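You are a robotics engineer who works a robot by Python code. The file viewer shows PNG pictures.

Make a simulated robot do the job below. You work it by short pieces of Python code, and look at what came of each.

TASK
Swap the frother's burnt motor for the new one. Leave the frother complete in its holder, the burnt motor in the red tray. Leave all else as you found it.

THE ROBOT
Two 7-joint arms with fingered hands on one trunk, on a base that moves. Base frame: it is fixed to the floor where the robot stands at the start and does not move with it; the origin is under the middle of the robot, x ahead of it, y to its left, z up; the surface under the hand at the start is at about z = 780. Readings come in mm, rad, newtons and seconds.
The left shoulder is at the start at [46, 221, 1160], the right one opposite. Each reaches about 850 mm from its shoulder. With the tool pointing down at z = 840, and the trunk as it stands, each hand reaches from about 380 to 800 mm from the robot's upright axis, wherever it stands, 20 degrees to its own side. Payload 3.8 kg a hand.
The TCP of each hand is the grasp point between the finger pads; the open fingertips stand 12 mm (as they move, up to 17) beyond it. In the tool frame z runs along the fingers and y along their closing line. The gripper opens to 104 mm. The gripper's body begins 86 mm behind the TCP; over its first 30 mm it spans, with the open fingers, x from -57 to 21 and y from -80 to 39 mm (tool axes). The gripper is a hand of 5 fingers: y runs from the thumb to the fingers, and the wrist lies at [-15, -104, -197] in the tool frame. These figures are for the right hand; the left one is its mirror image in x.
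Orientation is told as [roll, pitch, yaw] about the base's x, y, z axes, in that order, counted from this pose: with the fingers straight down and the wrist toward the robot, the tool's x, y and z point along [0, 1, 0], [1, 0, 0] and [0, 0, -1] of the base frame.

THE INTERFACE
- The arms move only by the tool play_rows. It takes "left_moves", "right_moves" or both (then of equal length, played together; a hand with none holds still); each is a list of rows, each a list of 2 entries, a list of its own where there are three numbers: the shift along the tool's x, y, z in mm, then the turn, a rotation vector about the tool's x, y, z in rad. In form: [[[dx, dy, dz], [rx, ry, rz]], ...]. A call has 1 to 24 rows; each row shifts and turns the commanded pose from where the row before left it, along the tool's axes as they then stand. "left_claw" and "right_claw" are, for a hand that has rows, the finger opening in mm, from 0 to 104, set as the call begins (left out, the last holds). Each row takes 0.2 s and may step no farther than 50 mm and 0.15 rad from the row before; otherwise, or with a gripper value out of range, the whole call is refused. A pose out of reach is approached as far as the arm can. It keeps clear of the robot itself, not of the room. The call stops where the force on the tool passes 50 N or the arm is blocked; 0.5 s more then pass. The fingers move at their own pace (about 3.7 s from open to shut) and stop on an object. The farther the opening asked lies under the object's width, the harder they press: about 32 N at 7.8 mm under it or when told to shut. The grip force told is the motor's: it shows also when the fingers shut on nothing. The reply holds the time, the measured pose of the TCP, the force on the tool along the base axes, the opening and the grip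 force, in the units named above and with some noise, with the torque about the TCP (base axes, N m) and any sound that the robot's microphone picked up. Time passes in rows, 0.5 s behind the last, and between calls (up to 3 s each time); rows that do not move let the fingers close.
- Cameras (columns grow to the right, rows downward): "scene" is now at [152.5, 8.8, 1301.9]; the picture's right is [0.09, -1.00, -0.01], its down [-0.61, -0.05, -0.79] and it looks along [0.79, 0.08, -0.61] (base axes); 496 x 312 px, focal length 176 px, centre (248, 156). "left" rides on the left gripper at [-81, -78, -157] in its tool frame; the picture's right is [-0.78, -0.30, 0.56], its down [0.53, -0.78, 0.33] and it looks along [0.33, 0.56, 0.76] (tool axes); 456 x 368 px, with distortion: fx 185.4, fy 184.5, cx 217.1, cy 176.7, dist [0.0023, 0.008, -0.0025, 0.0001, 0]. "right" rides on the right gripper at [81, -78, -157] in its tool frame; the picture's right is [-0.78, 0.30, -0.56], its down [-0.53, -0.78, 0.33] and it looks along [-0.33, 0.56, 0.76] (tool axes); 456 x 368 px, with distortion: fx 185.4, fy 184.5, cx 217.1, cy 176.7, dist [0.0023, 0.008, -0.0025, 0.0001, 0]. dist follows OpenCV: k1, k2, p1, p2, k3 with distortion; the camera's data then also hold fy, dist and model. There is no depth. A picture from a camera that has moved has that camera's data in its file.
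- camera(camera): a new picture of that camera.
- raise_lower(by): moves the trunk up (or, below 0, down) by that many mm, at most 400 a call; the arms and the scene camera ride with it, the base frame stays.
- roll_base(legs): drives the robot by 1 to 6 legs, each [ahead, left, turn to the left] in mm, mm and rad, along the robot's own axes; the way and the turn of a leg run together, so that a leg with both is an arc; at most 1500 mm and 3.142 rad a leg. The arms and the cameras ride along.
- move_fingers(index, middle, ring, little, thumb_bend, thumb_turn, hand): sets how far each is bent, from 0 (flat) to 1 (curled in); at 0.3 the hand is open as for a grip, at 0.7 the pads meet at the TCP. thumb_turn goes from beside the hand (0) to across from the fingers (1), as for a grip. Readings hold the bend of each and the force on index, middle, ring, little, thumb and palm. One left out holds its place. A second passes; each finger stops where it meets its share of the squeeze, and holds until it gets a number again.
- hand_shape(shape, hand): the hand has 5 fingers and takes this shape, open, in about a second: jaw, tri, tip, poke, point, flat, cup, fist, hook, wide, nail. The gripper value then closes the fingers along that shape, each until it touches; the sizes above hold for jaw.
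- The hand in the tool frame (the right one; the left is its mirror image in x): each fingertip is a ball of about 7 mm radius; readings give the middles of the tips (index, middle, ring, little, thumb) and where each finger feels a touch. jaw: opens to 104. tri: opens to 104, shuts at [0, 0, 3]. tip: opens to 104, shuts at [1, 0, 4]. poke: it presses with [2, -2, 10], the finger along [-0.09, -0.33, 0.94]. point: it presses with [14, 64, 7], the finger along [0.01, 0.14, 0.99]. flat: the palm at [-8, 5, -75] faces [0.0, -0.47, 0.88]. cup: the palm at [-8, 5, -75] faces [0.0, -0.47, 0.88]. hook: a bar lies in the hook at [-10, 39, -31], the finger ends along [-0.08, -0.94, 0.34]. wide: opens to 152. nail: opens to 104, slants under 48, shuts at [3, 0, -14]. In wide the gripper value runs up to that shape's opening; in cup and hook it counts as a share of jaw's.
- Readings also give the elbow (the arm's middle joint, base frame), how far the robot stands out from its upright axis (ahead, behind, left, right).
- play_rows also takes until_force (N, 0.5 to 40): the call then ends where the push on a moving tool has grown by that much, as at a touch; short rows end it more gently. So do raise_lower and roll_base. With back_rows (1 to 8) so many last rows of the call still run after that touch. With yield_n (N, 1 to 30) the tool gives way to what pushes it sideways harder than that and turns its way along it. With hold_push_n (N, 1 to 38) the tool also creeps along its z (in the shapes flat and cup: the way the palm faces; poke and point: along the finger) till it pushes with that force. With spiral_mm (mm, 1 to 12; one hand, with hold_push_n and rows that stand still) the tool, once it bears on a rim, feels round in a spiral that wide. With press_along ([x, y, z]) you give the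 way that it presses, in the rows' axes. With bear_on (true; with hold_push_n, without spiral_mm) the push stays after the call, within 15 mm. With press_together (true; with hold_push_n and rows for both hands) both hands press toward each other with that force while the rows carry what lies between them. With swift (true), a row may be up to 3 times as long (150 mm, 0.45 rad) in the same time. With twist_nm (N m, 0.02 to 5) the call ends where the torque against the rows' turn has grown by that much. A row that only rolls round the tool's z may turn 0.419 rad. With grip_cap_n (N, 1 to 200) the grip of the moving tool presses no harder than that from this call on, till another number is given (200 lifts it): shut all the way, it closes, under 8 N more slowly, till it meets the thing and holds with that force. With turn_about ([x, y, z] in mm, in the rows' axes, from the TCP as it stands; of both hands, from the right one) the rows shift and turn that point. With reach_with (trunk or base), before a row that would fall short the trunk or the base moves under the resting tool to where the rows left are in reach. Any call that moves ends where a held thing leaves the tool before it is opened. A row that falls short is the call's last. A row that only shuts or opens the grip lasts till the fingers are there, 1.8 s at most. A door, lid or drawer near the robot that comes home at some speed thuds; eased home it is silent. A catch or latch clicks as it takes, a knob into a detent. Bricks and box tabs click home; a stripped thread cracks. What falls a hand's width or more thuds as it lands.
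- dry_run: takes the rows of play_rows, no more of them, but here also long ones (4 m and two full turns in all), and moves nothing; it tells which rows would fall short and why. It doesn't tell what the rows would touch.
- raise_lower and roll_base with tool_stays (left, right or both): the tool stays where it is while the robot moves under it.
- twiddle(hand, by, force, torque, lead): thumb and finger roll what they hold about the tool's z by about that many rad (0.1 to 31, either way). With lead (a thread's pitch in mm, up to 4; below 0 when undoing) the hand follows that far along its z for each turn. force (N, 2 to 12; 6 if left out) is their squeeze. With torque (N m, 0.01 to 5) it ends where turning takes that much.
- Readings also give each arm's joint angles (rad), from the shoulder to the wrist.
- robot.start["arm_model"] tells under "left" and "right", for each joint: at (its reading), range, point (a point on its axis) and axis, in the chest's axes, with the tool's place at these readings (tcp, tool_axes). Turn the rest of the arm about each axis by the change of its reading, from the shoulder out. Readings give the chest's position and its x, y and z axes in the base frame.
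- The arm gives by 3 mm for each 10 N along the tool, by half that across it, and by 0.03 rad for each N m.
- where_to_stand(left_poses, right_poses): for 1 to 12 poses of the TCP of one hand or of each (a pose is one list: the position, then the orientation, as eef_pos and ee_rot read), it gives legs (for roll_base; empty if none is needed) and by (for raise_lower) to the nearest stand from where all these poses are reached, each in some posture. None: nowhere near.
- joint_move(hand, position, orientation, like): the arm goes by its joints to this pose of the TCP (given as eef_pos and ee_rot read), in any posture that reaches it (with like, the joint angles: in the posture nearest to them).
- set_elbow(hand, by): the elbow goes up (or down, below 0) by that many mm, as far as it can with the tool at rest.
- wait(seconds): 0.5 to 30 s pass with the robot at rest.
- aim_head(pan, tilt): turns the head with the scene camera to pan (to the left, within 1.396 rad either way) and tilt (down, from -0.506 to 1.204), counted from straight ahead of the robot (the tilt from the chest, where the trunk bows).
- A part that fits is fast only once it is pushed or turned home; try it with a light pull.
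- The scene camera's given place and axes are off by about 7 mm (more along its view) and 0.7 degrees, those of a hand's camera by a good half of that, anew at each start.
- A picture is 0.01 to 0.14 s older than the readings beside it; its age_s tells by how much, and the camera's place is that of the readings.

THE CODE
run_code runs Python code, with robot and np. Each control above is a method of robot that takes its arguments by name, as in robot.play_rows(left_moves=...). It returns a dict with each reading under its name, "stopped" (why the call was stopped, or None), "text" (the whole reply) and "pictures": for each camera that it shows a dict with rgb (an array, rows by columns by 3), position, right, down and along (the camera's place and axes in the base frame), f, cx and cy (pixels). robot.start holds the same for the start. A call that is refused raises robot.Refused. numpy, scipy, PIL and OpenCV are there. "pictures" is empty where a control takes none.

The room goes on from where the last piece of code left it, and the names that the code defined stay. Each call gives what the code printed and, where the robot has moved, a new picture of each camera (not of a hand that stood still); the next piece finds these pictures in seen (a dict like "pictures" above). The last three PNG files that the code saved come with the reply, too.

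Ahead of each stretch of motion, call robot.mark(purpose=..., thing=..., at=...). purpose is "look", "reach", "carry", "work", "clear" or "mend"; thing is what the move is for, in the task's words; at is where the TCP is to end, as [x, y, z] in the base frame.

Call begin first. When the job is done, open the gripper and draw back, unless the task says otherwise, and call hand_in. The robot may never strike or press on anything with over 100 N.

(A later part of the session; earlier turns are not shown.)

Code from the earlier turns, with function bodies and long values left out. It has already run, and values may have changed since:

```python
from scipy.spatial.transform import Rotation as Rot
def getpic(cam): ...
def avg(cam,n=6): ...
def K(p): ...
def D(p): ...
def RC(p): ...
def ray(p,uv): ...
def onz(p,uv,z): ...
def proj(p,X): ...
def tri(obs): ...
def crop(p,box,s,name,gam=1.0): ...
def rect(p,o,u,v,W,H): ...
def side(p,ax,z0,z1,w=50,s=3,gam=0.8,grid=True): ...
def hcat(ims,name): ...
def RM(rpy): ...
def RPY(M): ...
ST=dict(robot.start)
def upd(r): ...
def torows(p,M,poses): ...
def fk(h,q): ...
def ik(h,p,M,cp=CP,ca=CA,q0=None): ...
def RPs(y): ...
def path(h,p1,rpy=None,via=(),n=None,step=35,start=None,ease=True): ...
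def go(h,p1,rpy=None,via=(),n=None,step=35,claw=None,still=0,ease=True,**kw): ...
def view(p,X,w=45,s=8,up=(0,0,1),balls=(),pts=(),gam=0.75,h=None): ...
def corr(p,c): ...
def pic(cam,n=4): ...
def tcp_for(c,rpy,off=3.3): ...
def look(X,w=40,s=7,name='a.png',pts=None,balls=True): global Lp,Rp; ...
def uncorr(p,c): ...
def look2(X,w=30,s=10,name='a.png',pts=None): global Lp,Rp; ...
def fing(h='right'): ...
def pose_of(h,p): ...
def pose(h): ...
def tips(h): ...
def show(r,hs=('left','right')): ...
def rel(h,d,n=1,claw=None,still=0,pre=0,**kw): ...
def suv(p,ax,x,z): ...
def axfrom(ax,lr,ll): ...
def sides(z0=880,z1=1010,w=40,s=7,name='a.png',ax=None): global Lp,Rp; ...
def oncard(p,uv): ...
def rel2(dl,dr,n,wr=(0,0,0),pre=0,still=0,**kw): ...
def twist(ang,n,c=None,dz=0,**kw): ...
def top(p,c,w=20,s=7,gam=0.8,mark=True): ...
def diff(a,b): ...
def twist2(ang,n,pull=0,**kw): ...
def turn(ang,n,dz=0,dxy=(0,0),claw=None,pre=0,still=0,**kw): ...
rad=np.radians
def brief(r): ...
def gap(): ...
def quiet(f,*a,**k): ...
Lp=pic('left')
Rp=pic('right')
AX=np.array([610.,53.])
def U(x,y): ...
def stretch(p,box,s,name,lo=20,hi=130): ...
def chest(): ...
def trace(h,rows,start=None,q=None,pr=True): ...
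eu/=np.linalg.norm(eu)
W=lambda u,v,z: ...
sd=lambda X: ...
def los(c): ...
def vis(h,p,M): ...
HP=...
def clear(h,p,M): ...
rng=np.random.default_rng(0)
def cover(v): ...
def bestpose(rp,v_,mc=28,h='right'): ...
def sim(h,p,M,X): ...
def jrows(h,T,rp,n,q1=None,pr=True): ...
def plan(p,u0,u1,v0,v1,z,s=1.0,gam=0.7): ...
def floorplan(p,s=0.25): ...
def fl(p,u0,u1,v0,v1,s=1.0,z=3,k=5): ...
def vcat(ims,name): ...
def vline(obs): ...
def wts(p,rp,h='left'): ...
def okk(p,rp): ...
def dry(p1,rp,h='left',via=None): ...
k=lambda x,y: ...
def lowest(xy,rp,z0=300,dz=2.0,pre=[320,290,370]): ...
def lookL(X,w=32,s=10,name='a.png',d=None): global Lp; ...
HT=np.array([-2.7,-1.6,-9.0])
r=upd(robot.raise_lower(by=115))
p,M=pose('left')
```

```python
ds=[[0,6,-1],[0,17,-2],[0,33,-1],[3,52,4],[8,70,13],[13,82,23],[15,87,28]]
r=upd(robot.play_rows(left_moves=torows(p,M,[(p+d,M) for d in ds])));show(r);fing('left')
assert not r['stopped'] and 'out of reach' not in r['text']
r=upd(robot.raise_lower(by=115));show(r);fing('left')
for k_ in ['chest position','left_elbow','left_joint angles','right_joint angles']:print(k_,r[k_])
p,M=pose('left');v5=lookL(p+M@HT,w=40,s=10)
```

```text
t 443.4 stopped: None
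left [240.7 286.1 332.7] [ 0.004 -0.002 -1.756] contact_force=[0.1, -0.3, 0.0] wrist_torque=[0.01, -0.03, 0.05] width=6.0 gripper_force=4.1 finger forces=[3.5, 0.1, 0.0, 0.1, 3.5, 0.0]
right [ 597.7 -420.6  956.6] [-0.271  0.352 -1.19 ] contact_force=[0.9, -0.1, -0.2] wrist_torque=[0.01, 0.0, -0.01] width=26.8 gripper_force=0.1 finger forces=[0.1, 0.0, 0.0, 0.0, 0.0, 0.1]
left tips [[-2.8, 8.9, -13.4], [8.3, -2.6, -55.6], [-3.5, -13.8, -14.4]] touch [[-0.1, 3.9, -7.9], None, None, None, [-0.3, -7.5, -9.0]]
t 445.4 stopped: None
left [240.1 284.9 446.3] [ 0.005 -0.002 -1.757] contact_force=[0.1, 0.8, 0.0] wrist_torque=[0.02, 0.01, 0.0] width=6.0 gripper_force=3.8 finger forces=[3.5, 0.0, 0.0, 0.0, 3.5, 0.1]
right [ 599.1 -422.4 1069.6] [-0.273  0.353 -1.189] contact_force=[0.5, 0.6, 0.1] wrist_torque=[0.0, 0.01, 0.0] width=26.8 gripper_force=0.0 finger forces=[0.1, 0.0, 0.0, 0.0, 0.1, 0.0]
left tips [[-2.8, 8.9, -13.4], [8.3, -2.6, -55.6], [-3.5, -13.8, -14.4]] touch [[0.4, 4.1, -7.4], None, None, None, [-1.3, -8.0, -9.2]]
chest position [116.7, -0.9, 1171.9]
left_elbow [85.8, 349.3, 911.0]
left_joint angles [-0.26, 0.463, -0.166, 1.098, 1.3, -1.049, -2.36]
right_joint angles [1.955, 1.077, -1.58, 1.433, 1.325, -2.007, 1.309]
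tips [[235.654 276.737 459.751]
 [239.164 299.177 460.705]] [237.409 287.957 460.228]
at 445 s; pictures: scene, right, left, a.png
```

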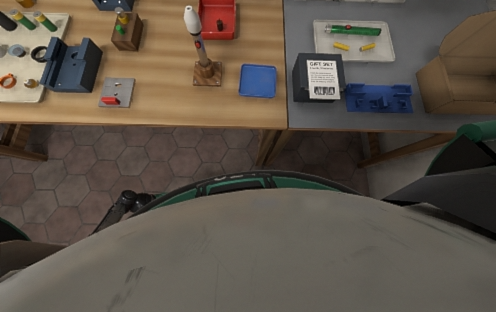

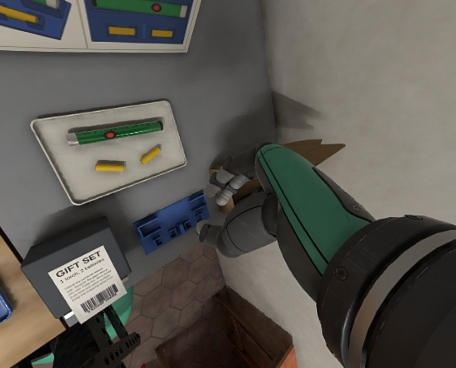

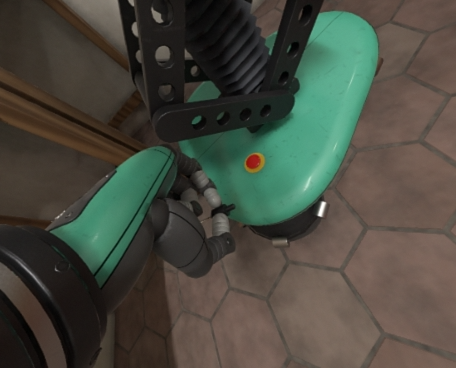

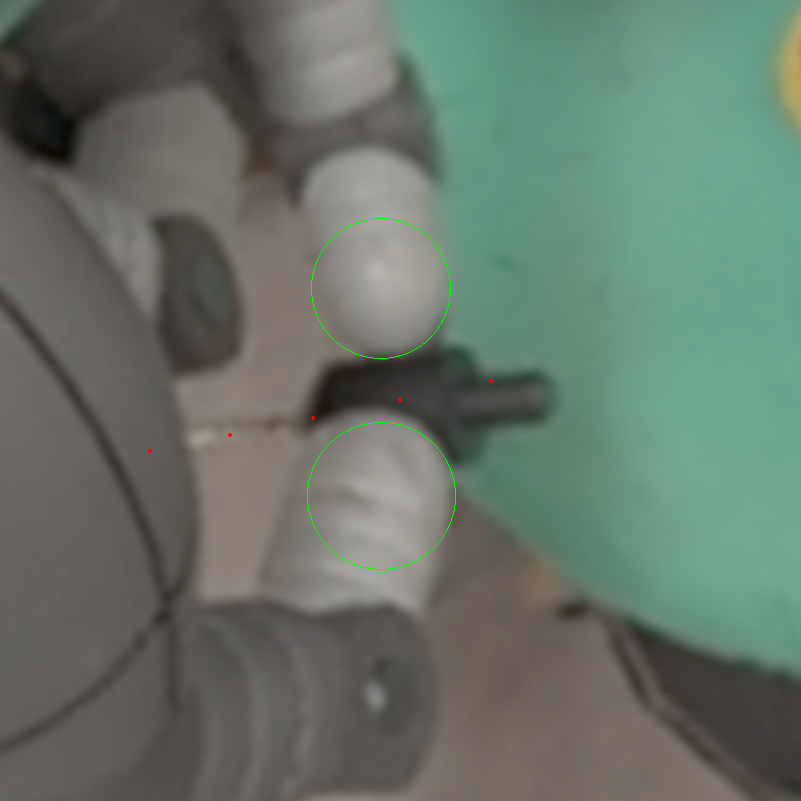

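```python
def Mhor(az,el=0):
    z=np.array([np.cos(az)*np.cos(el),np.sin(az)*np.cos(el),np.sin(el)]);y=np.array([np.sin(az),-np.cos(az),0]);return np.c_[np.cross(y,z),y,z]
Mf=Mhor(rad(-30),rad(-3));Mi=Mhor(rad(-12),rad(-12))
Pi=np.array([440,290,915.]);Pf=np.array([610,53,1012.])-Mf@HT
rows1=path('left',Pi,RPY(Mi),via=[[350,320,560],[370,320,780]],n=22)
st,q=trace('left',rows1)
rows2=path('left',Pf,RPY(Mf),via=[[500,260,1020]],n=16,start=(Pi,Mi));print()
st,q=trace('left',rows2,start=st,q=q)
p,M=pose('left')
for d,w in rows1+rows2:
    p=p+M@np.array(d);M=M@Rot.from_rotvec(w).as_matrix();ring=p+M@[80,0,-14]
    for X,rr in((ring,14),(p,10),(p+M@[0,60,-50],25),(p+M@[-81,-78,-157],35)):
        dd=np.hypot(max(0,420-X@eu),max(0,X[2]-782,745-X[2]))-rr
        if dd<50:print('near table',X.round(),round(dd))
print(robot.dry_run(left_moves=rows1)['text'])
```

```text
[248. 288. 455.] err 0.0 elb [ 94. 378. 928.] wr [275. 389. 653.] cam [178. 381. 609.] [-0.2  0.6 -0.4  1.1  1.5 -0.9 -2.4]
[258. 291. 467.] err 0.0 elb [ 91. 389. 936.] wr [277. 394. 664.] cam [181. 385. 617.] [-0.3  0.7 -0.4  1.2  1.6 -0.9 -2.4]
[269. 294. 481.] err 0.0 elb [ 83. 395. 943.] wr [279. 399. 678.] cam [185. 390. 626.] [-0.3  0.7 -0.3  1.3  1.6 -0.9 -2.4]
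[280. 297. 498.] err 0.0 elb [ 72. 400. 951.] wr [280. 404. 695.] cam [189. 395. 638.] [-0.4  0.7 -0.2  1.3  1.6 -0.9 -2.4]
[292. 301. 518.] err 0.0 elb [ 59. 401. 957.] wr [280. 410. 713.] cam [193. 400. 651.] [-0.4  0.7 -0.2  1.4  1.6 -0.9 -2.4]
[304. 304. 540.] err 0.0 elb [ 43. 396. 961.] wr [279. 416. 732.] cam [196. 405. 665.] [-0.5  0.6 -0.   1.5  1.6 -1.  -2.4]
[315. 306. 564.] err 0.0 elb [ 25. 383. 961.] wr [277. 421. 752.] cam [199. 409. 680.] [-0.6  0.6  0.1  1.6  1.5 -1.  -2.5]
[326. 309. 590.] err 0.0 elb [ 10. 367. 960.] wr [275. 426. 773.] cam [202. 413. 695.] [-0.6  0.5  0.2  1.7  1.5 -1.1 -2.5]
[336. 310. 617.] err 0.0 elb [ -3. 351. 958.] wr [272. 430. 794.] cam [205. 416. 711.] [-0.6  0.4  0.3  1.8  1.5 -1.2 -2.6]
[346. 311. 645.] err 0.0 elb [-12. 337. 957.] wr [268. 434. 815.] cam [208. 419. 727.] [-0.7  0.4  0.4  1.8  1.5 -1.2 -2.6]
[355. 312. 673.] err 0.0 elb [-19. 324. 957.] wr [265. 437. 835.] cam [212. 421. 743.] [-0.7  0.3  0.5  1.9  1.5 -1.3 -2.6]
[364. 312. 701.] err 0.0 elb [-25. 313. 956.] wr [262. 440. 854.] cam [216. 422. 759.] [-0.7  0.3  0.5  2.   1.6 -1.3 -2.7]
[373. 311. 730.] err 0.0 elb [-28. 303. 954.] wr [260. 441. 872.] cam [221. 422. 774.] [-0.7  0.2  0.6  2.   1.6 -1.3 -2.7]
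[381. 310. 757.] err 0.0 elb [-30. 294. 952.] wr [258. 442. 889.] cam [226. 421. 789.] [-0.7  0.2  0.6  2.1  1.6 -1.4 -2.7]
[389. 308. 784.] err 0.0 elb [-30. 287. 950.] wr [257. 443. 905.] cam [233. 420. 802.] [-0.7  0.2  0.7  2.1  1.7 -1.4 -2.7]
[397. 306. 809.] err 0.0 elb [-28. 281. 947.] wr [258. 442. 919.] cam [240. 418. 815.] [-0.7  0.1  0.7  2.2  1.7 -1.4 -2.7]
[406. 303. 833.] err 0.0 elb [-26. 276. 944.] wr [259. 441. 931.] cam [249. 416. 827.] [-0.6  0.1  0.7  2.2  1.8 -1.4 -2.8]
[413. 301. 854.] err 0.0 elb [-22. 272. 940.] wr [261. 439. 942.] cam [257. 413. 838.] [-0.6  0.1  0.7  2.2  1.8 -1.4 -2.8]
[421. 298. 874.] err 0.0 elb [-18. 269. 936.] wr [265. 438. 952.] cam [266. 410. 848.] [-0.6  0.1  0.7  2.2  1.8 -1.4 -2.8]
[428. 295. 890.] err 0.0 elb [-13. 267. 932.] wr [268. 436. 960.] cam [275. 407. 856.] [-0.6  0.1  0.8  2.3  1.8 -1.4 -2.8]
[435. 292. 904.] err 0.0 elb [ -9. 266. 929.] wr [272. 433. 966.] cam [283. 404. 863.] [-0.6  0.1  0.8  2.3  1.9 -1.4 -2.8]
[440. 290. 915.] err 0.0 elb [ -5. 265. 926.] wr [276. 432. 971.] cam [290. 402. 868.] [-0.5  0.1  0.8  2.3  1.9 -1.4 -2.8]

[446. 287. 924.] err 0.0 elb [  0. 270. 924.] wr [283. 430. 979.] cam [297. 400. 877.] [-0.5  0.1  0.8  2.3  1.9 -1.4 -2.7]
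[454. 281. 936.] err 0.0 elb [  7. 277. 921.] wr [292. 427. 989.] cam [306. 397. 887.] [-0.5  0.1  0.7  2.3  1.9 -1.4 -2.7]
[464. 273. 949.] err 0.0 elb [ 16. 286. 918.] wr [ 305.  422. 1001.] cam [319. 391. 899.] [-0.5  0.2  0.7  2.3  1.9 -1.4 -2.6]
[475. 262. 962.] err 0.0 elb [ 28. 295. 914.] wr [ 319.  414. 1012.] cam [334. 382. 910.] [-0.4  0.2  0.7  2.3  1.8 -1.3 -2.6]
[489. 247. 975.] err 0.0 elb [ 40. 305. 911.] wr [ 335.  403. 1022.] cam [350. 370. 921.] [-0.4  0.2  0.6  2.4  1.8 -1.3 -2.6]
[503. 230. 985.] err 0.0 elb [ 55. 316. 909.] wr [ 352.  389. 1030.] cam [368. 356. 929.] [-0.3  0.3  0.6  2.4  1.8 -1.3 -2.5]
[517. 210. 994.] err 0.0 elb [ 71. 326. 907.] wr [ 370.  373. 1036.] cam [386. 339. 936.] [-0.3  0.3  0.5  2.4  1.8 -1.2 -2.5]
[ 532.  189. 1001.] err 0.0 elb [ 89. 335. 906.] wr [ 389.  356. 1041.] cam [405. 321. 941.] [-0.2  0.4  0.4  2.3  1.7 -1.2 -2.5]
[ 546.  167. 1006.] err 0.0 elb [108. 343. 905.] wr [ 407.  338. 1044.] cam [423. 302. 944.] [-0.2  0.4  0.3  2.3  1.7 -1.1 -2.4]
[ 560.  146. 1010.] err 0.0 elb [127. 349. 905.] wr [ 424.  320. 1045.] cam [441. 283. 945.] [-0.1  0.4  0.2  2.3  1.7 -1.1 -2.4]
[ 573.  125. 1012.] err 0.0 elb [147. 352. 905.] wr [ 441.  302. 1045.] cam [457. 265. 946.] [-0.   0.5  0.1  2.3  1.7 -1.  -2.4]
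[ 585.  105. 1014.] err 0.0 elb [165. 353. 906.] wr [ 456.  285. 1044.] cam [473. 247. 946.] [ 0.   0.5  0.   2.2  1.6 -1.  -2.4]
[ 595.   86. 1014.] err 0.0 elb [182. 352. 907.] wr [ 470.  270. 1043.] cam [487. 231. 945.] [ 0.1  0.5 -0.   2.2  1.6 -0.9 -2.4]
[ 604.   70. 1015.] err 0.0 elb [197. 350. 907.] wr [ 482.  256. 1042.] cam [499. 216. 944.] [ 0.2  0.5 -0.1  2.1  1.6 -0.9 -2.4]
[ 612.   57. 1014.] err 0.0 elb [209. 347. 908.] wr [ 492.  244. 1041.] cam [509. 204. 943.] [ 0.2  0.5 -0.1  2.1  1.6 -0.9 -2.4]
[ 617.   47. 1014.] err 0.0 elb [217. 344. 908.] wr [ 499.  236. 1039.] cam [517. 195. 942.] [ 0.2  0.5 -0.2  2.1  1.6 -0.9 -2.4]
every row is in reach
left fingertips at the last pose, as now bent (base frame): [[426.0, 283.0, 915.0], [391.0, 303.0, 935.0], [388.0, 305.0, 953.0], [385.0, 308.0, 966.0], [429.0, 306.0, 916.0]]
at 445 s; pictures: scene
```

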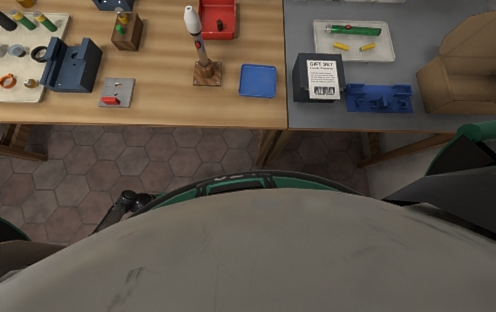

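```python
r=upd(robot.play_rows(left_moves=rows1));show(r);fing('left')
assert not r['stopped'] and 'out of reach' not in r['text'] and r['left_width']>4
rows2=path('left',Pf,RPY(Mf),via=[[500,260,1020]],n=18)
RV=np.array([660,-105,895.]);rpv=[0,-0.55,0.4]
rowsR=path('right',RV,rpv,via=[[660,-250,1070],[660,-110,980]],n=18)
print(sim('right',RV,RM(rpv),[[610,53,z] for z in (960,980,1000,1040,1080)]))
t=robot.dry_run(left_moves=rows2,right_moves=rowsR)['text'];print(t)
print([round(np.linalg.norm(x[1]),2) for x in rowsR])
```

```text
t 450.2 stopped: None
left [439.7 288.9 915. ] [ 1.36   0.003 -1.778] contact_force=[-0.6, 0.0, -0.5] wrist_torque=[0.01, -0.01, 0.01] width=6.0 gripper_force=3.8 finger forces=[3.5, 0.0, 0.1, 0.0, 3.5, 0.1]
right [ 597.2 -421.8 1070.7] [-0.27   0.354 -1.189] contact_force=[0.3, -0.1, 0.3] wrist_torque=[0.0, -0.02, -0.01] width=26.8 gripper_force=0.1 finger forces=[0.0, 0.1, 0.0, 0.0, 0.0, 0.0]
left tips [[-2.8, 8.9, -13.4], [8.3, -2.6, -55.6], [-3.5, -13.8, -14.4]] touch [[-0.9, 4.6, -8.0], None, None, None, [-1.4, -7.8, -8.9]]
[ True False False False False]
every row is in reach
left fingertips at the last pose, as now bent (base frame): [[603.0, 46.0, 1012.0], [573.0, 77.0, 1025.0], [569.0, 82.0, 1043.0], [565.0, 86.0, 1055.0], [613.0, 67.0, 1012.0]]
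right fingertips at the last pose, as now bent (base frame): [[675.0, -89.0, 901.0], [682.0, -105.0, 901.0], [638.0, -141.0, 938.0], [638.0, -153.0, 943.0], [646.0, -111.0, 881.0]]
[np.float64(0.05), np.float64(0.07), np.float64(0.09), np.float64(0.1), np.float64(0.11), np.float64(0.12), np.float64(0.12), np.float64(0.13), np.float64(0.13), np.float64(0.13), np.float64(0.13), np.float64(0.12), np.float64(0.12), np.float64(0.11), np.float64(0.1), np.float64(0.09), np.float64(0.07), np.float64(0.05)]
at 450 s; pictures: scene, left
```

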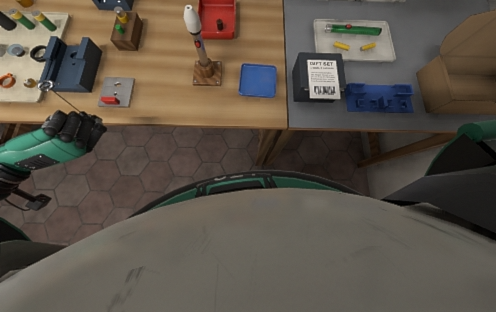

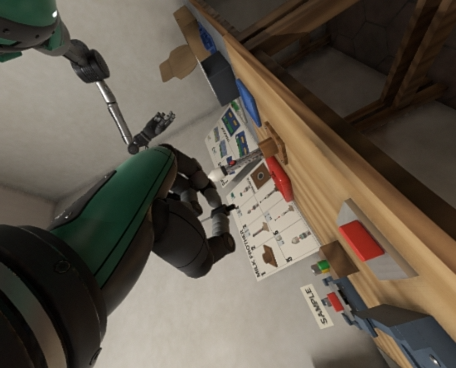

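```python
cp,ca=chest();q0=np.array(ST['right_joint angles']);res=[]
XS=np.array([[610+dx,53+dy,z] for z in (940,980,1040,1095) for dx,dy in((15,-10),(-15,10))])
LH=Pf-[0,0,20]+(HP[:,:3]*[-1,1,1])@Mf.T
for i in range(30000):
    rp=[rng.uniform(-.3,1.0),rng.uniform(-1.2,-0.2),rng.uniform(-0.2,1.4)];M=RM(rp);a=rad(rng.uniform(212,245));d=rng.uniform(140,200)
    c=np.array([610+d*np.cos(a),53+d*np.sin(a),rng.uniform(955,985)]);p=c-M@[81,-78,-157];P=p+HP[:,:3]@M.T
    if (P[:,2]-HP[:,3]).min()<850 or P[7,2]<950:continue
    cf=(np.linalg.norm(P[:,:2]-[610,53],axis=1)-HP[:,3]-16).min();cl=(np.linalg.norm(P[:,None]-LH[None],axis=2)-HP[:,3][:,None]-HP[:,3][None]).min()
    if cf<45 or cl<40 or not sim('right',p,M,XS).all():continue
    res.append((Rot.from_matrix(M@RM([0,0,0.3]).T).magnitude()+d/300,p,rp,c,np.degrees(a),cf,cl))
res.sort(key=lambda a:a[0]);print(len(res))
for a in res[:8]:
    q,e,pts=ik('right',a[1],RM(a[2]),cp,ca,q0);print(a[1].round(),np.round(a[2],2),a[3].round(),np.round(a[4:]),round(e,1),q.round(1),pts[3].round(),pts[5].round())
```

```text
364
[657. -24. 952.] [ 0.19 -0.99  0.38] [467. -44. 980.] [214.  58.  46.] 0.0 [ 0.6  0.8 -1.   2.  -0.8 -0.5  1.8] [ 278. -415.  981.] [ 474. -151.  970.]
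[672. -24. 960.] [-0.24 -1.01  0.72] [479. -38. 965.] [215.  48.  43.] 0.0 [ 0.8  0.8 -1.1  2.  -0.9 -0.5  1.7] [ 300. -417. 1000.] [ 484. -145.  975.]
[666. -14. 958.] [ 0.06 -1.02  0.55] [476. -48. 977.] [217.  50.  44.] 0.0 [ 0.5  0.7 -0.8  2.  -0.6 -0.2  1.3] [ 258. -385.  944.] [ 492. -154.  972.]
[665. -37. 979.] [-0.09 -1.06  0.5 ] [472. -35. 984.] [212.  62.  49.] 0.0 [ 0.7  0.8 -1.1  2.1 -0.9 -0.7  1.7] [ 290. -419.  994.] [ 467. -142.  985.]
[675. -18. 972.] [-0.1  -1.04  0.68] [484. -48. 979.] [219.  51.  50.] 0.0 [ 0.6  0.7 -0.8  2.  -0.7 -0.3  1.4] [ 273. -394.  958.] [ 498. -154.  982.]
[677.  -7. 960.] [-0.07 -1.02  0.75] [491. -56. 972.] [223.  46.  46.] 0.0 [ 0.5  0.6 -0.7  1.9 -0.3 -0.1  0.9] [ 270. -379.  945.] [ 516. -161.  974.]
[665. -30. 956.] [-0.07 -1.03  0.61] [474. -53. 968.] [218.  58.  47.] 0.0 [ 0.7  0.8 -1.   2.  -0.9 -0.4  1.8] [ 282. -420.  990.] [ 483. -160.  969.]
[676.  -4. 964.] [ 0.4  -1.06  0.29] [488. -45. 983.] [219.  54.  45.] 0.0 [ 0.4  0.5 -0.7  1.9 -0.8 -0.1  1.6] [ 254. -358.  925.] [ 506. -149.  960.]
at 450 s; pictures: none, as the robot has not moved
```

```python
RV=np.array([665,-30,960.]);rpv=[-0.07,-1.03,0.61]
rows2=path('left',Pf,RPY(Mf),via=[[500,260,1020]],n=22)
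rowsR=path('right',RV,rpv,via=[[670,-280,1060],[680,-130,970]],n=22)
t=robot.dry_run(left_moves=rows2,right_moves=rowsR)['text'];print(t,max(np.linalg.norm(x[1]) for x in rowsR))
assert 'every row' in t
r=upd(robot.play_rows(left_moves=rows2,right_moves=rowsR));show(r);fing('left');print(r['right_joint angles'])
sides(940,1110,40,6,'a.png')
```

```text
every row is in reach
left fingertips at the last pose, as now bent (base frame): [[603.0, 46.0, 1012.0], [573.0, 77.0, 1025.0], [569.0, 82.0, 1043.0], [565.0, 86.0, 1055.0], [613.0, 67.0, 1012.0]]
right fingertips at the last pose, as now bent (base frame): [[672.0, -14.0, 973.0], [682.0, -29.0, 974.0], [634.0, -77.0, 982.0], [635.0, -89.0, 985.0], [660.0, -34.0, 940.0]] 0.12764661160647384
t 455.0 stopped: None
left [ 617.8   47.9 1014.6] [ 1.519  0.    -2.094] contact_force=[-0.3, 0.0, -0.1] wrist_torque=[0.02, -0.03, 0.02] width=6.0 gripper_force=4.2 finger forces=[3.5, 0.0, 0.1, 0.0, 3.5, 0.0]
right [665.4 -28.7 959.3] [-0.078 -1.03   0.614] contact_force=[0.3, 0.3, 0.0] wrist_torque=[0.0, 0.01, 0.02] width=26.8 gripper_force=0.1 finger forces=[0.1, 0.0, 0.0, 0.0, 0.0, 0.1]
left tips [[-2.8, 8.9, -13.4], [8.3, -2.6, -55.6], [-3.5, -13.8, -14.4]] touch [[0.2, 3.9, -7.7], None, None, None, [-0.9, -8.2, -8.8]]
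[1.304, 0.902, -1.742, 1.995, -0.976, -0.756, 2.145]
at 455 s; pictures: scene, right, left, a.png
```

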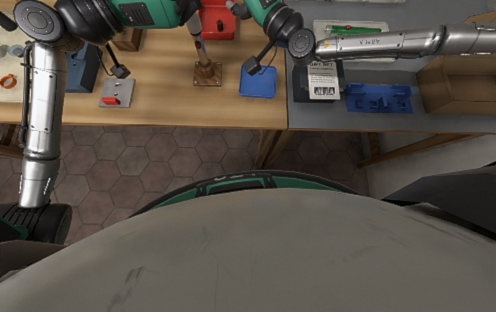

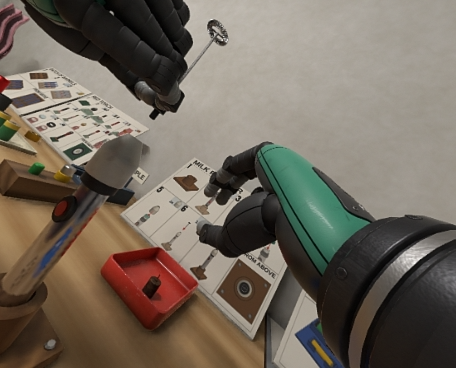

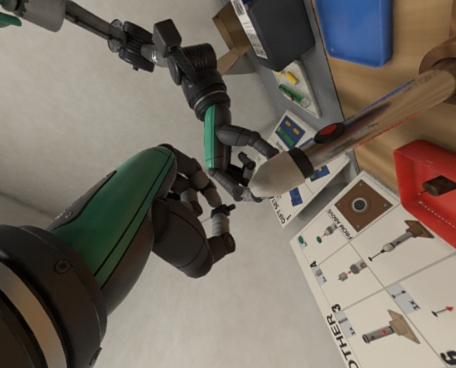

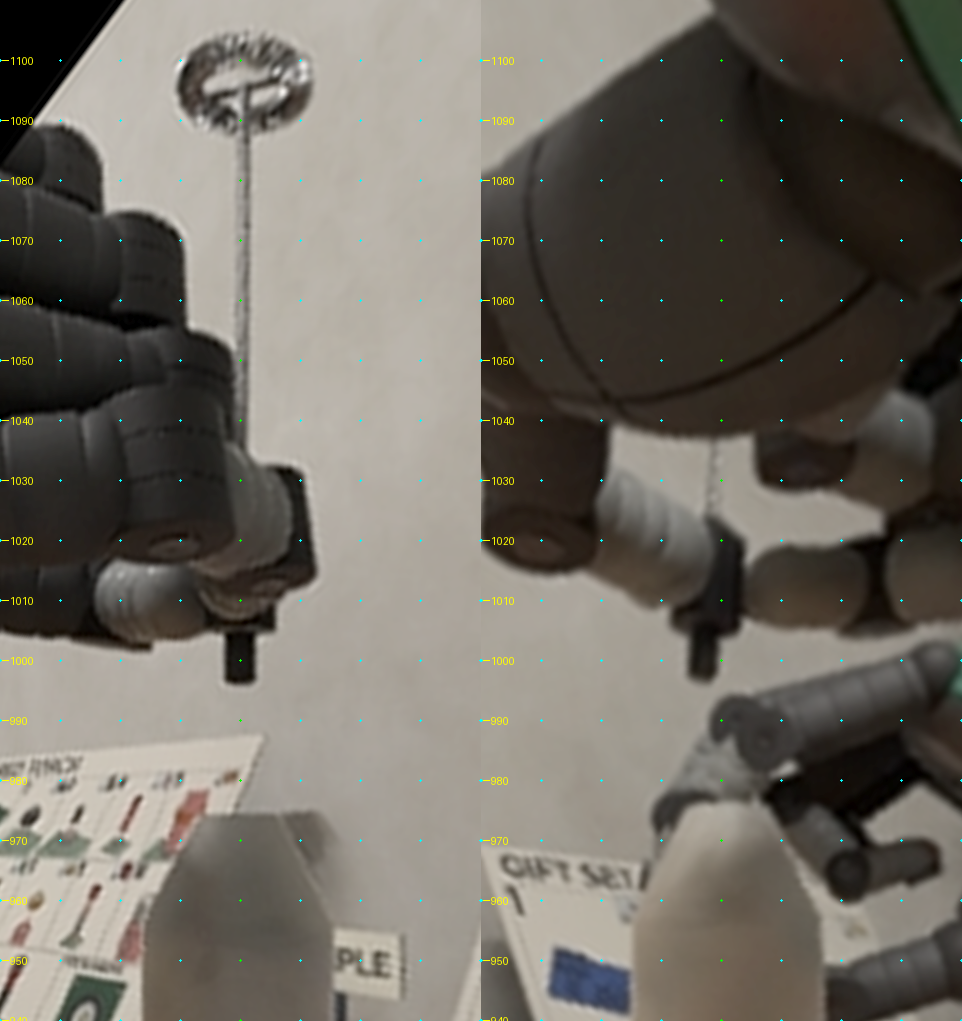

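```python
def rts():
    o=[]
    for P_ in (Rp,Lp):
        d=AX-P_['position'][:2];d/=np.linalg.norm(d);o.append([d[1],-d[0]])
    return np.array(o)
def lat(a,b):return np.r_[np.linalg.solve(rts(),[a,b]),0]
w=lat(0.01,0.054)+[0,0,1];w/=np.linalg.norm(w);Rw=Rot.from_rotvec(np.cross(w,[0,0,1]))
p,M=pose('left');peg=np.r_[AX,996.5]+lat(0,-3.1);PT=M.T@(peg-p);print(PT)
d=lat(-0.2,4.0)+[0,0,-17.5];ps=[]
for u,uz in ((0.35,0.2),(0.7,0.45),(0.95,0.7),(1,0.9),(1,1)):
    Mi=Rot.from_rotvec(Rw.as_rotvec()*u).as_matrix()@M;ps.append((peg+d*[u,u,uz]-Mi@PT,Mi))
r=upd(robot.play_rows(left_moves=torows(p,M,ps)));show(r);fing('left')
sides(950,1020,25,12,'a.png');sides(880,1100,30,4,'b.png')
```

```text
[-18.524  -3.422  -7.196]
t 456.3 stopped: None
left [616.2  46.4 995.4] [ 1.502 -0.054 -2.094] contact_force=[-0.2, -0.7, -0.5] wrist_torque=[0.04, -0.01, -0.04] width=6.0 gripper_force=3.8 finger forces=[3.5, 0.0, 0.0, 0.1, 3.5, 0.0]
right [665.5 -29.1 959.4] [-0.076 -1.03   0.612] contact_force=[-0.3, -0.2, -0.5] wrist_torque=[0.0, -0.02, 0.01] width=26.8 gripper_force=0.0 finger forces=[0.0, 0.0, 0.0, 0.1, 0.1, 0.0]
left tips [[-2.8, 8.9, -13.4], [8.3, -2.6, -55.6], [-3.5, -13.8, -14.4]] touch [[-0.3, 4.5, -7.8], None, None, None, [-0.4, -7.8, -8.9]]
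at 456 s; pictures: scene, left, a.png, b.png
```

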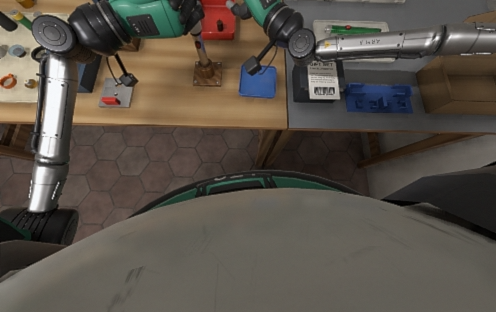

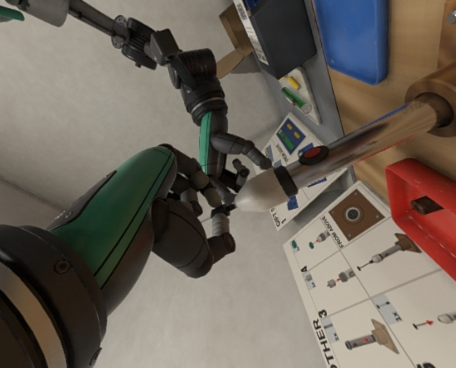

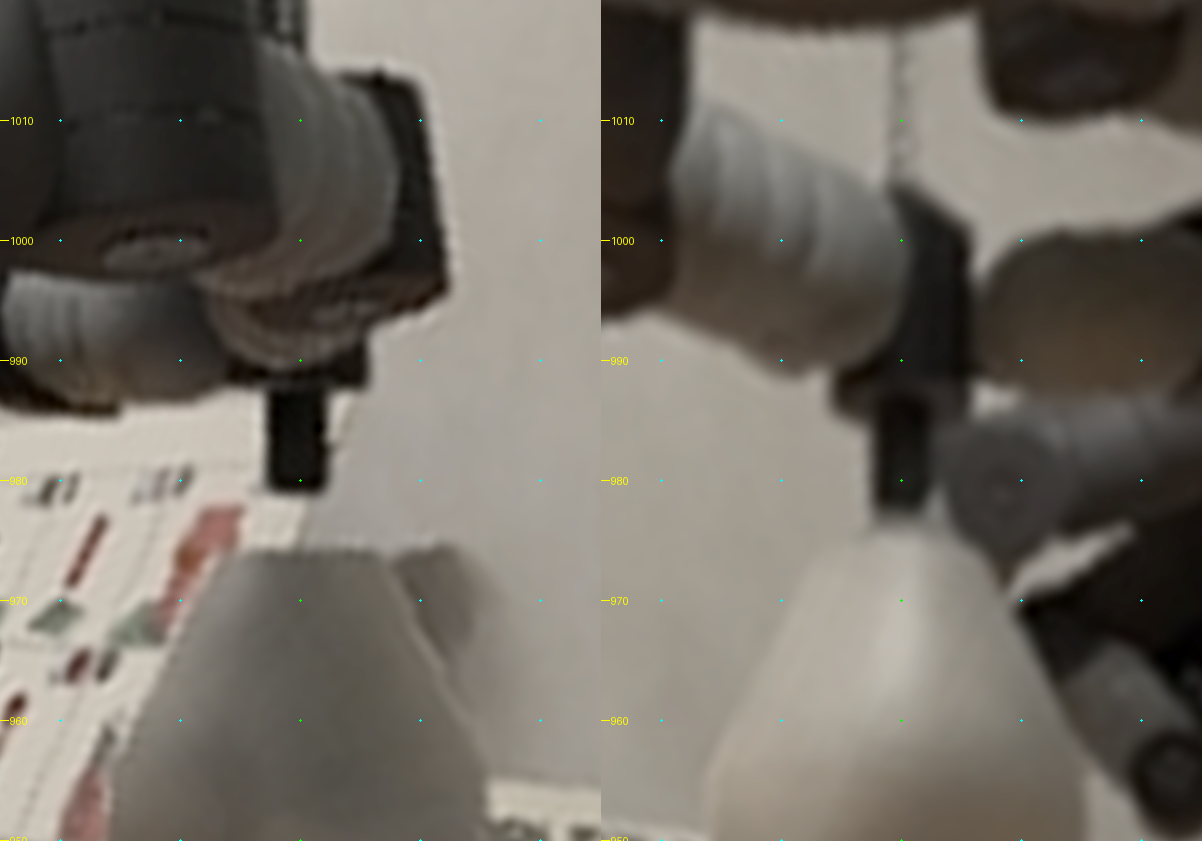

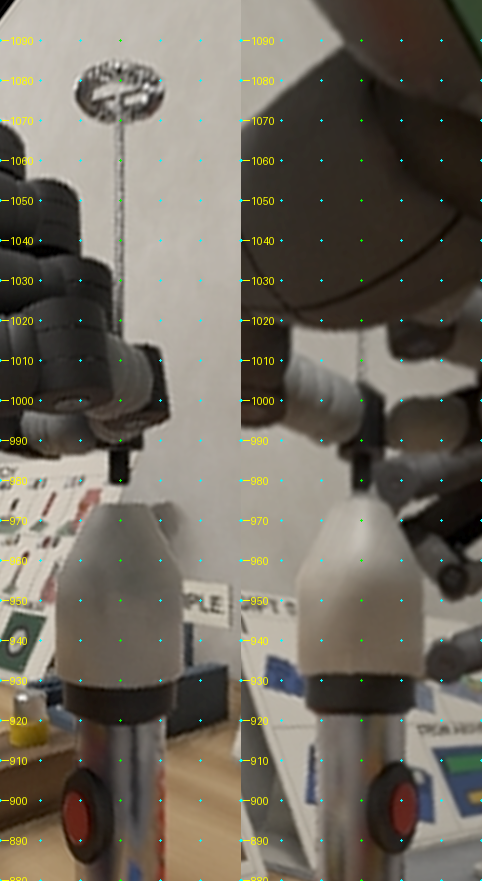

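```python
p,M=pose('left');d0=lat(0.45,-0.3)
ps=[(p+d0*min(1,i/2)-[0,0,1.3*i],M) for i in range(1,11)]
r=upd(robot.play_rows(left_moves=torows(p,M,ps),until_force=1.6));show(r);fing('left')
sides(950,1020,25,12,'a.png');sides(880,1100,30,4,'b.png')
```

```text
t 458.2 stopped: stopped in row 7 (left hand): the force on the tool changed by as much as was asked; the commanded pose now lies on the row's line, as far along as the tool got
left [616.8  46.8 991.6] [ 1.503 -0.055 -2.093] contact_force=[0.0, -0.1, 0.0] wrist_torque=[0.02, -0.01, 0.02] width=6.0 gripper_force=4.2 finger forces=[3.7, 0.1, 0.1, 0.0, 3.6, 0.0]
right [665.5 -29.  959.4] [-0.076 -1.03   0.612] contact_force=[-0.3, 0.5, 0.5] wrist_torque=[0.0, -0.03, 0.01] width=26.8 gripper_force=0.1 finger forces=[0.1, 0.0, 0.1, 0.1, 0.0, 0.1]
  | stopped in row 7 (left hand): the force on the tool changed by as much as was asked; the commanded pose now lies on the row's line, as far along as the tool got
left tips [[-2.8, 8.9, -13.4], [8.3, -2.6, -55.6], [-3.5, -13.8, -14.4]] touch [[0.5, 3.7, -7.8], None, None, None, [0.3, -7.9, -7.5]]
at 458 s; pictures: scene, left, a.png, b.png
```

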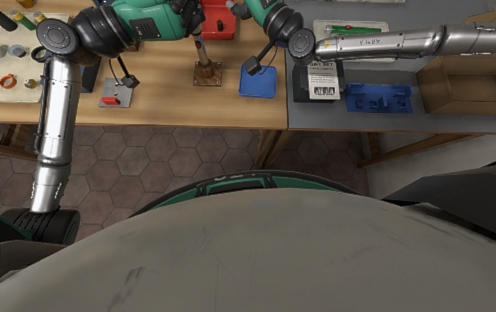

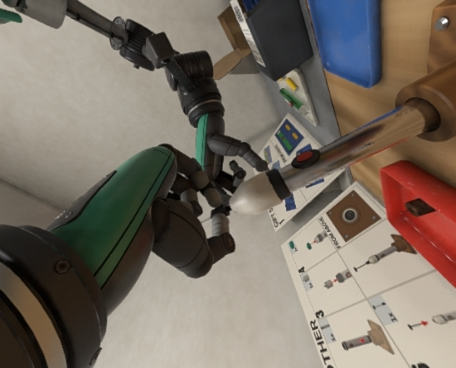

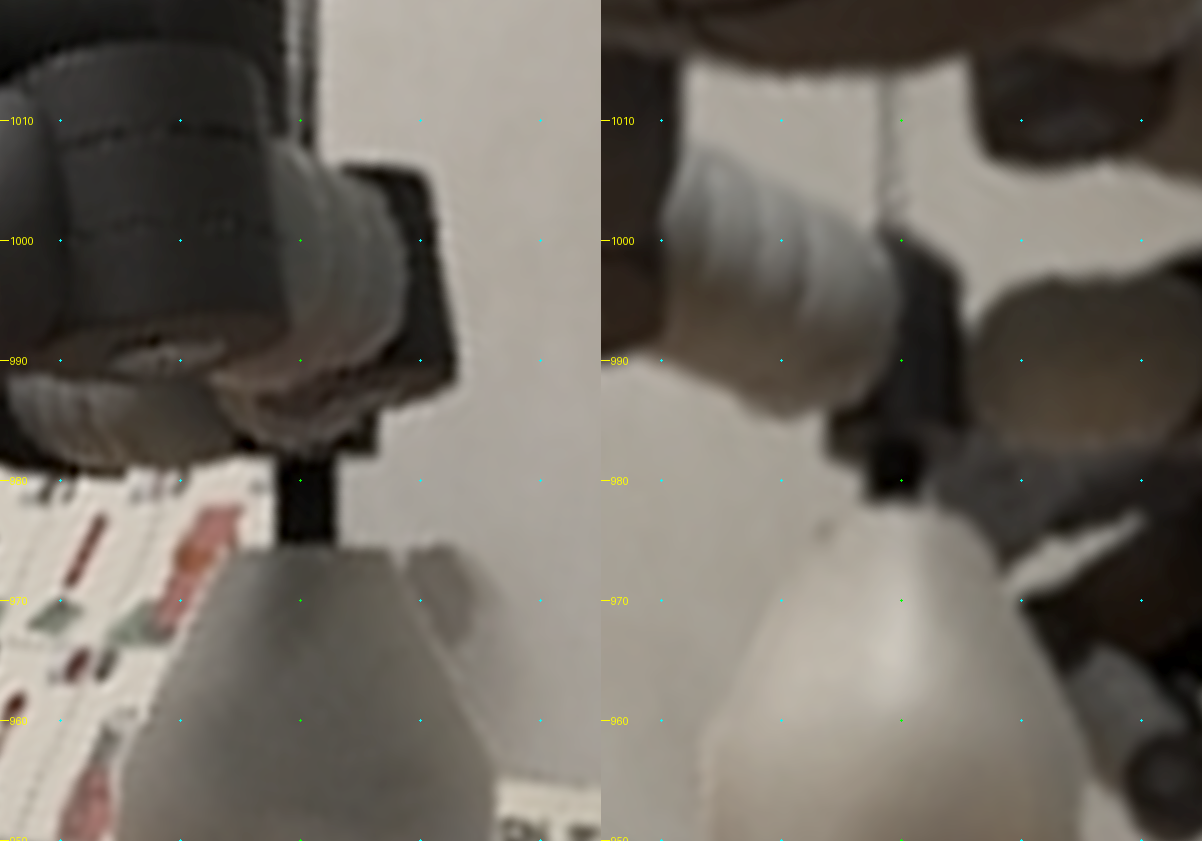

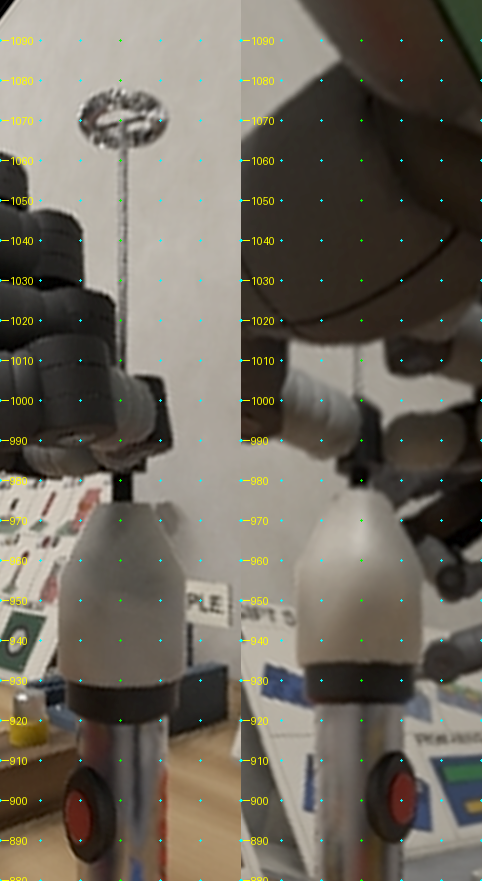

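```python
r=rel('left',[0,0,-2.0],2,still=3);fing('left')
sides(950,1020,25,12,'a.png');sides(880,1100,30,4,'b.png')
```

```text
t 459.2 stopped: None
left [615.4  45.8 988.5] [ 1.503 -0.055 -2.095] contact_force=[-0.5, -0.3, 2.0] mean force=[-0.39, 0.19, 2.12] wrist_torque=[0.03, 0.08, 0.01] width=6.0 gripper_force=4.2 finger forces=[3.8, 0.0, 0.0, 0.1, 3.7, 0.1]
right [665.3 -29.1 959.6] [-0.076 -1.03   0.612] contact_force=[-0.5, 0.5, 0.6] mean force=[0.07, 0.15, -0.17] wrist_torque=[0.0, 0.01, -0.03] width=26.8 gripper_force=0.1 finger forces=[0.0, 0.1, 0.0, 0.0, 0.1, 0.0]
left tips [[-2.8, 8.9, -13.4], [8.3, -2.6, -55.6], [-2.4, -15.0, -15.5]] touch [[1.2, 4.9, -8.2], None, None, None, [0.1, -7.8, -9.0]]
at 459 s; pictures: scene, a.png, b.png
```

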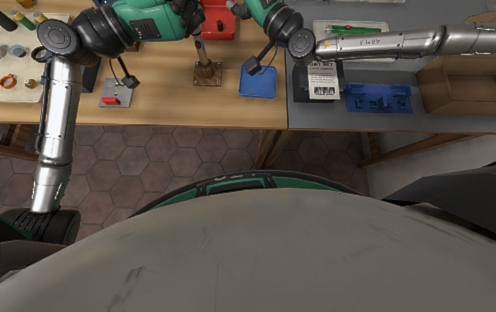

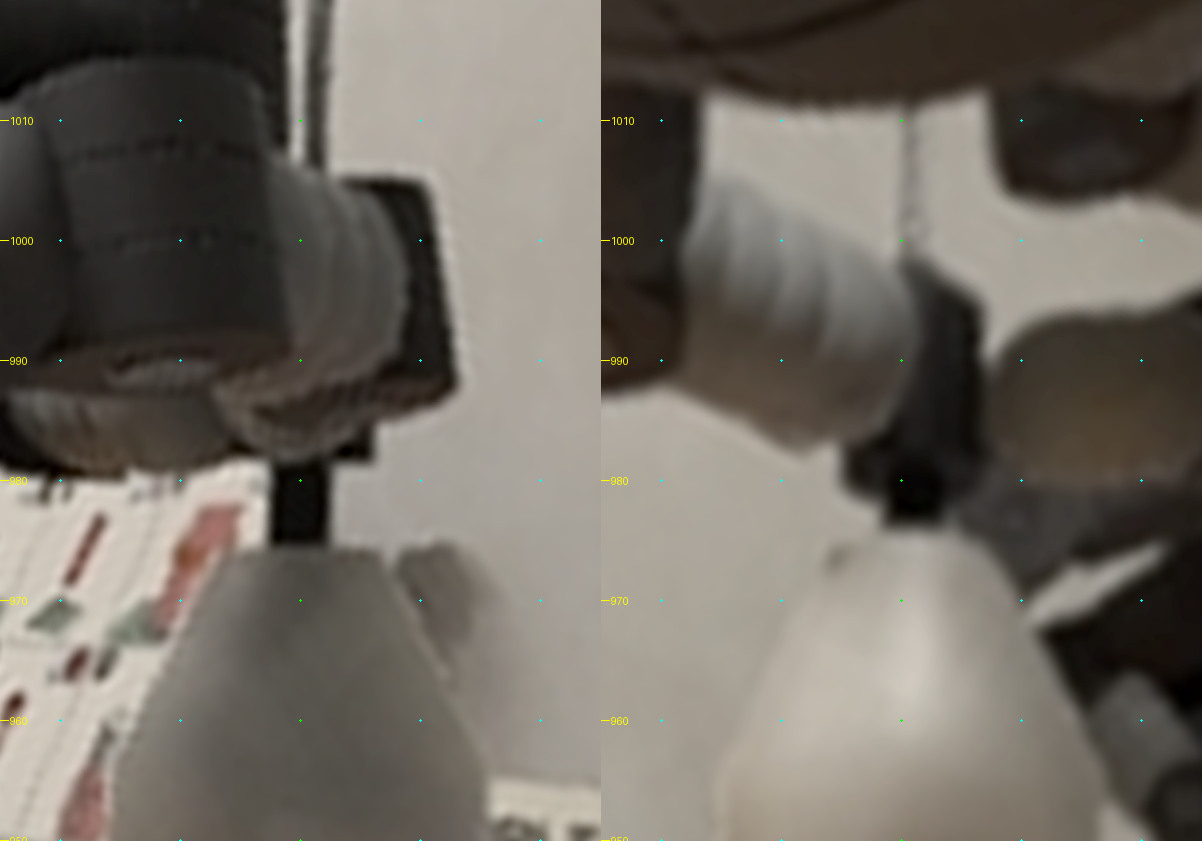

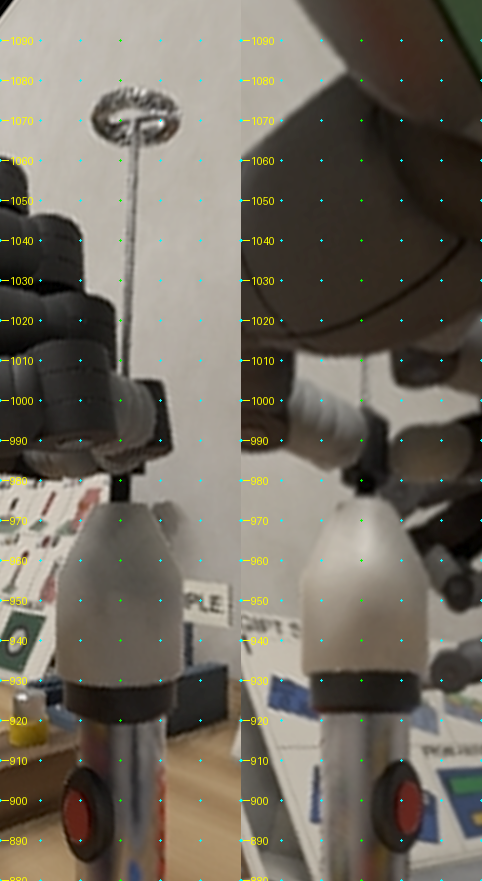

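```python
RG=np.r_[AX,1070.5]+lat(3.8,-0.2);CAX=np.r_[AX,1070.5]+lat(0.3,0.6);print(RG,CAX);Rside=Rp
robot.mark(purpose='reach',thing="frother's whisk",at=(RG+[0,0,12]).tolist())
r=upd(robot.hand_shape(shape='poke',hand='right'));print(r['right_fingertips'])
PK=np.array(r['right_fingertips'][0]);rpk=[0,-0.3,0.6];M1=RM(rpk)
T=RG+[0,0,2.5+6.5+10]-M1@PK
p,M=pose('right')
rows=path('right',T,rpk,via=[p+[5,-10,130],[650,-10,1130],T+[0,0,25]],n=13)
pp,MM=p,M
for d,w in rows:
    pp=pp+MM@np.array(d);MM=MM@Rot.from_rotvec(w).as_matrix();P=pp+HP[:,:3]@MM.T
    dd=np.sqrt(np.sum((P[:,:2]-RG[:2])**2,1)+np.maximum(0,P[:,2]-1072)**2)-HP[:,3]
    LH=pose('left')[0]+(HP[:,:3]*[-1,1,1])@pose('left')[1].T
    print(pp.round(),round(dd.min()),round((np.linalg.norm(P[:,None]-LH[None],axis=2)-HP[:,3][:,None]-HP[:,3][None]).min()))
print(robot.dry_run(right_moves=rows)['text'])
```

```text
[ 612.409   50.058 1070.5  ] [ 609.702   52.393 1070.5  ]
[[1.7, 1.7, 3.8], [-8.9, -3.1, -44.5], [-24.9, -7.6, -48.3], [-37.6, -8.9, -57.9], [10.8, 0.9, -39.9]]
[666. -30. 969.] 69 56
[666. -30. 983.] 70 58
[666. -31. 999.] 70 58
[ 665.  -30. 1018.] 72 56
[ 664.  -29. 1039.] 78 58
[ 661.  -25. 1060.] 82 64
[ 656.  -18. 1080.] 74 73
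[ 649.   -8. 1097.] 63 81
[ 639.    6. 1108.] 50 73
[ 629.   22. 1112.] 39 63
[ 619.   35. 1109.] 29 52
[ 613.   44. 1102.] 23 41
[ 611.   47. 1093.] 20 34
every row is in reach
right fingertips at the last pose, as now bent (base frame): [[613.0, 50.0, 1089.0], [603.0, 30.0, 1133.0], [608.0, 14.0, 1136.0], [612.0, 1.0, 1144.0], [597.0, 49.0, 1130.0]]
at 461 s; pictures: scene, right
```

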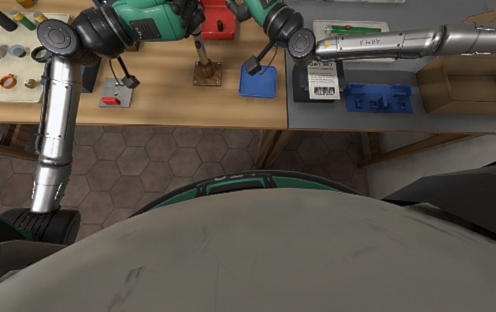

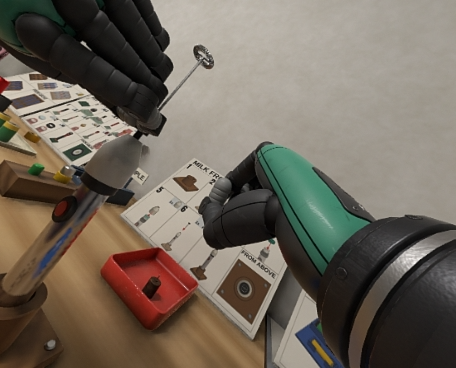

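```python
Rside=pic('right');vs_=view(Rside,RG,25,10)
r=upd(robot.aim_head(pan=0.1,tilt=0.55))
T1=T-M1[:,0]*16+[0,0,8]
rows=path('right',T1,rpk,via=[p+[5,-10,130],[650,-10,1125]],n=12)
r=upd(robot.play_rows(right_moves=rows));show(r);fing();fing('left')
Rp=pic('right');Sp=pic('scene',8);Lp=pic('left')
b=tips('right')[[0]]
vr=view(Rp,RG,25,10,balls=b,pts=[RG]);vh=view(Sp,RG+[0,0,-35],30,5,balls=b,pts=[RG],h=80)
hcat([vs_,vr,vh,side(Lp,AX,950,1020,20,10)],'a.png')
```

```text
t 465.7 stopped: None
left [615.6  45.9 988.2] [ 1.503 -0.055 -2.095] contact_force=[0.5, 1.0, 2.1] wrist_torque=[0.03, 0.0, -0.03] width=6.0 gripper_force=4.1 finger forces=[3.7, 0.0, 0.0, 0.0, 3.9, 0.1]
right [ 620.9   34.3 1100.8] [-0.001 -0.302  0.604] contact_force=[-0.1, -0.3, -0.1] wrist_torque=[0.02, 0.04, 0.03] width=0.0 gripper_force=0.1 finger forces=[0.1, 0.0, 0.1, 0.0, 0.1, 0.1]
right tips [[1.9, -0.2, 3.5], [-8.6, -3.8, -47.1], [5.3, -2.9, -40.5]] touch None
left tips [[-2.8, 8.9, -13.4], [8.3, -2.6, -55.6], [-2.4, -15.0, -15.5]] touch [[1.8, 4.1, -7.1], None, None, None, [0.1, -8.2, -9.6]]
at 466 s; pictures: scene, right, a.png
```

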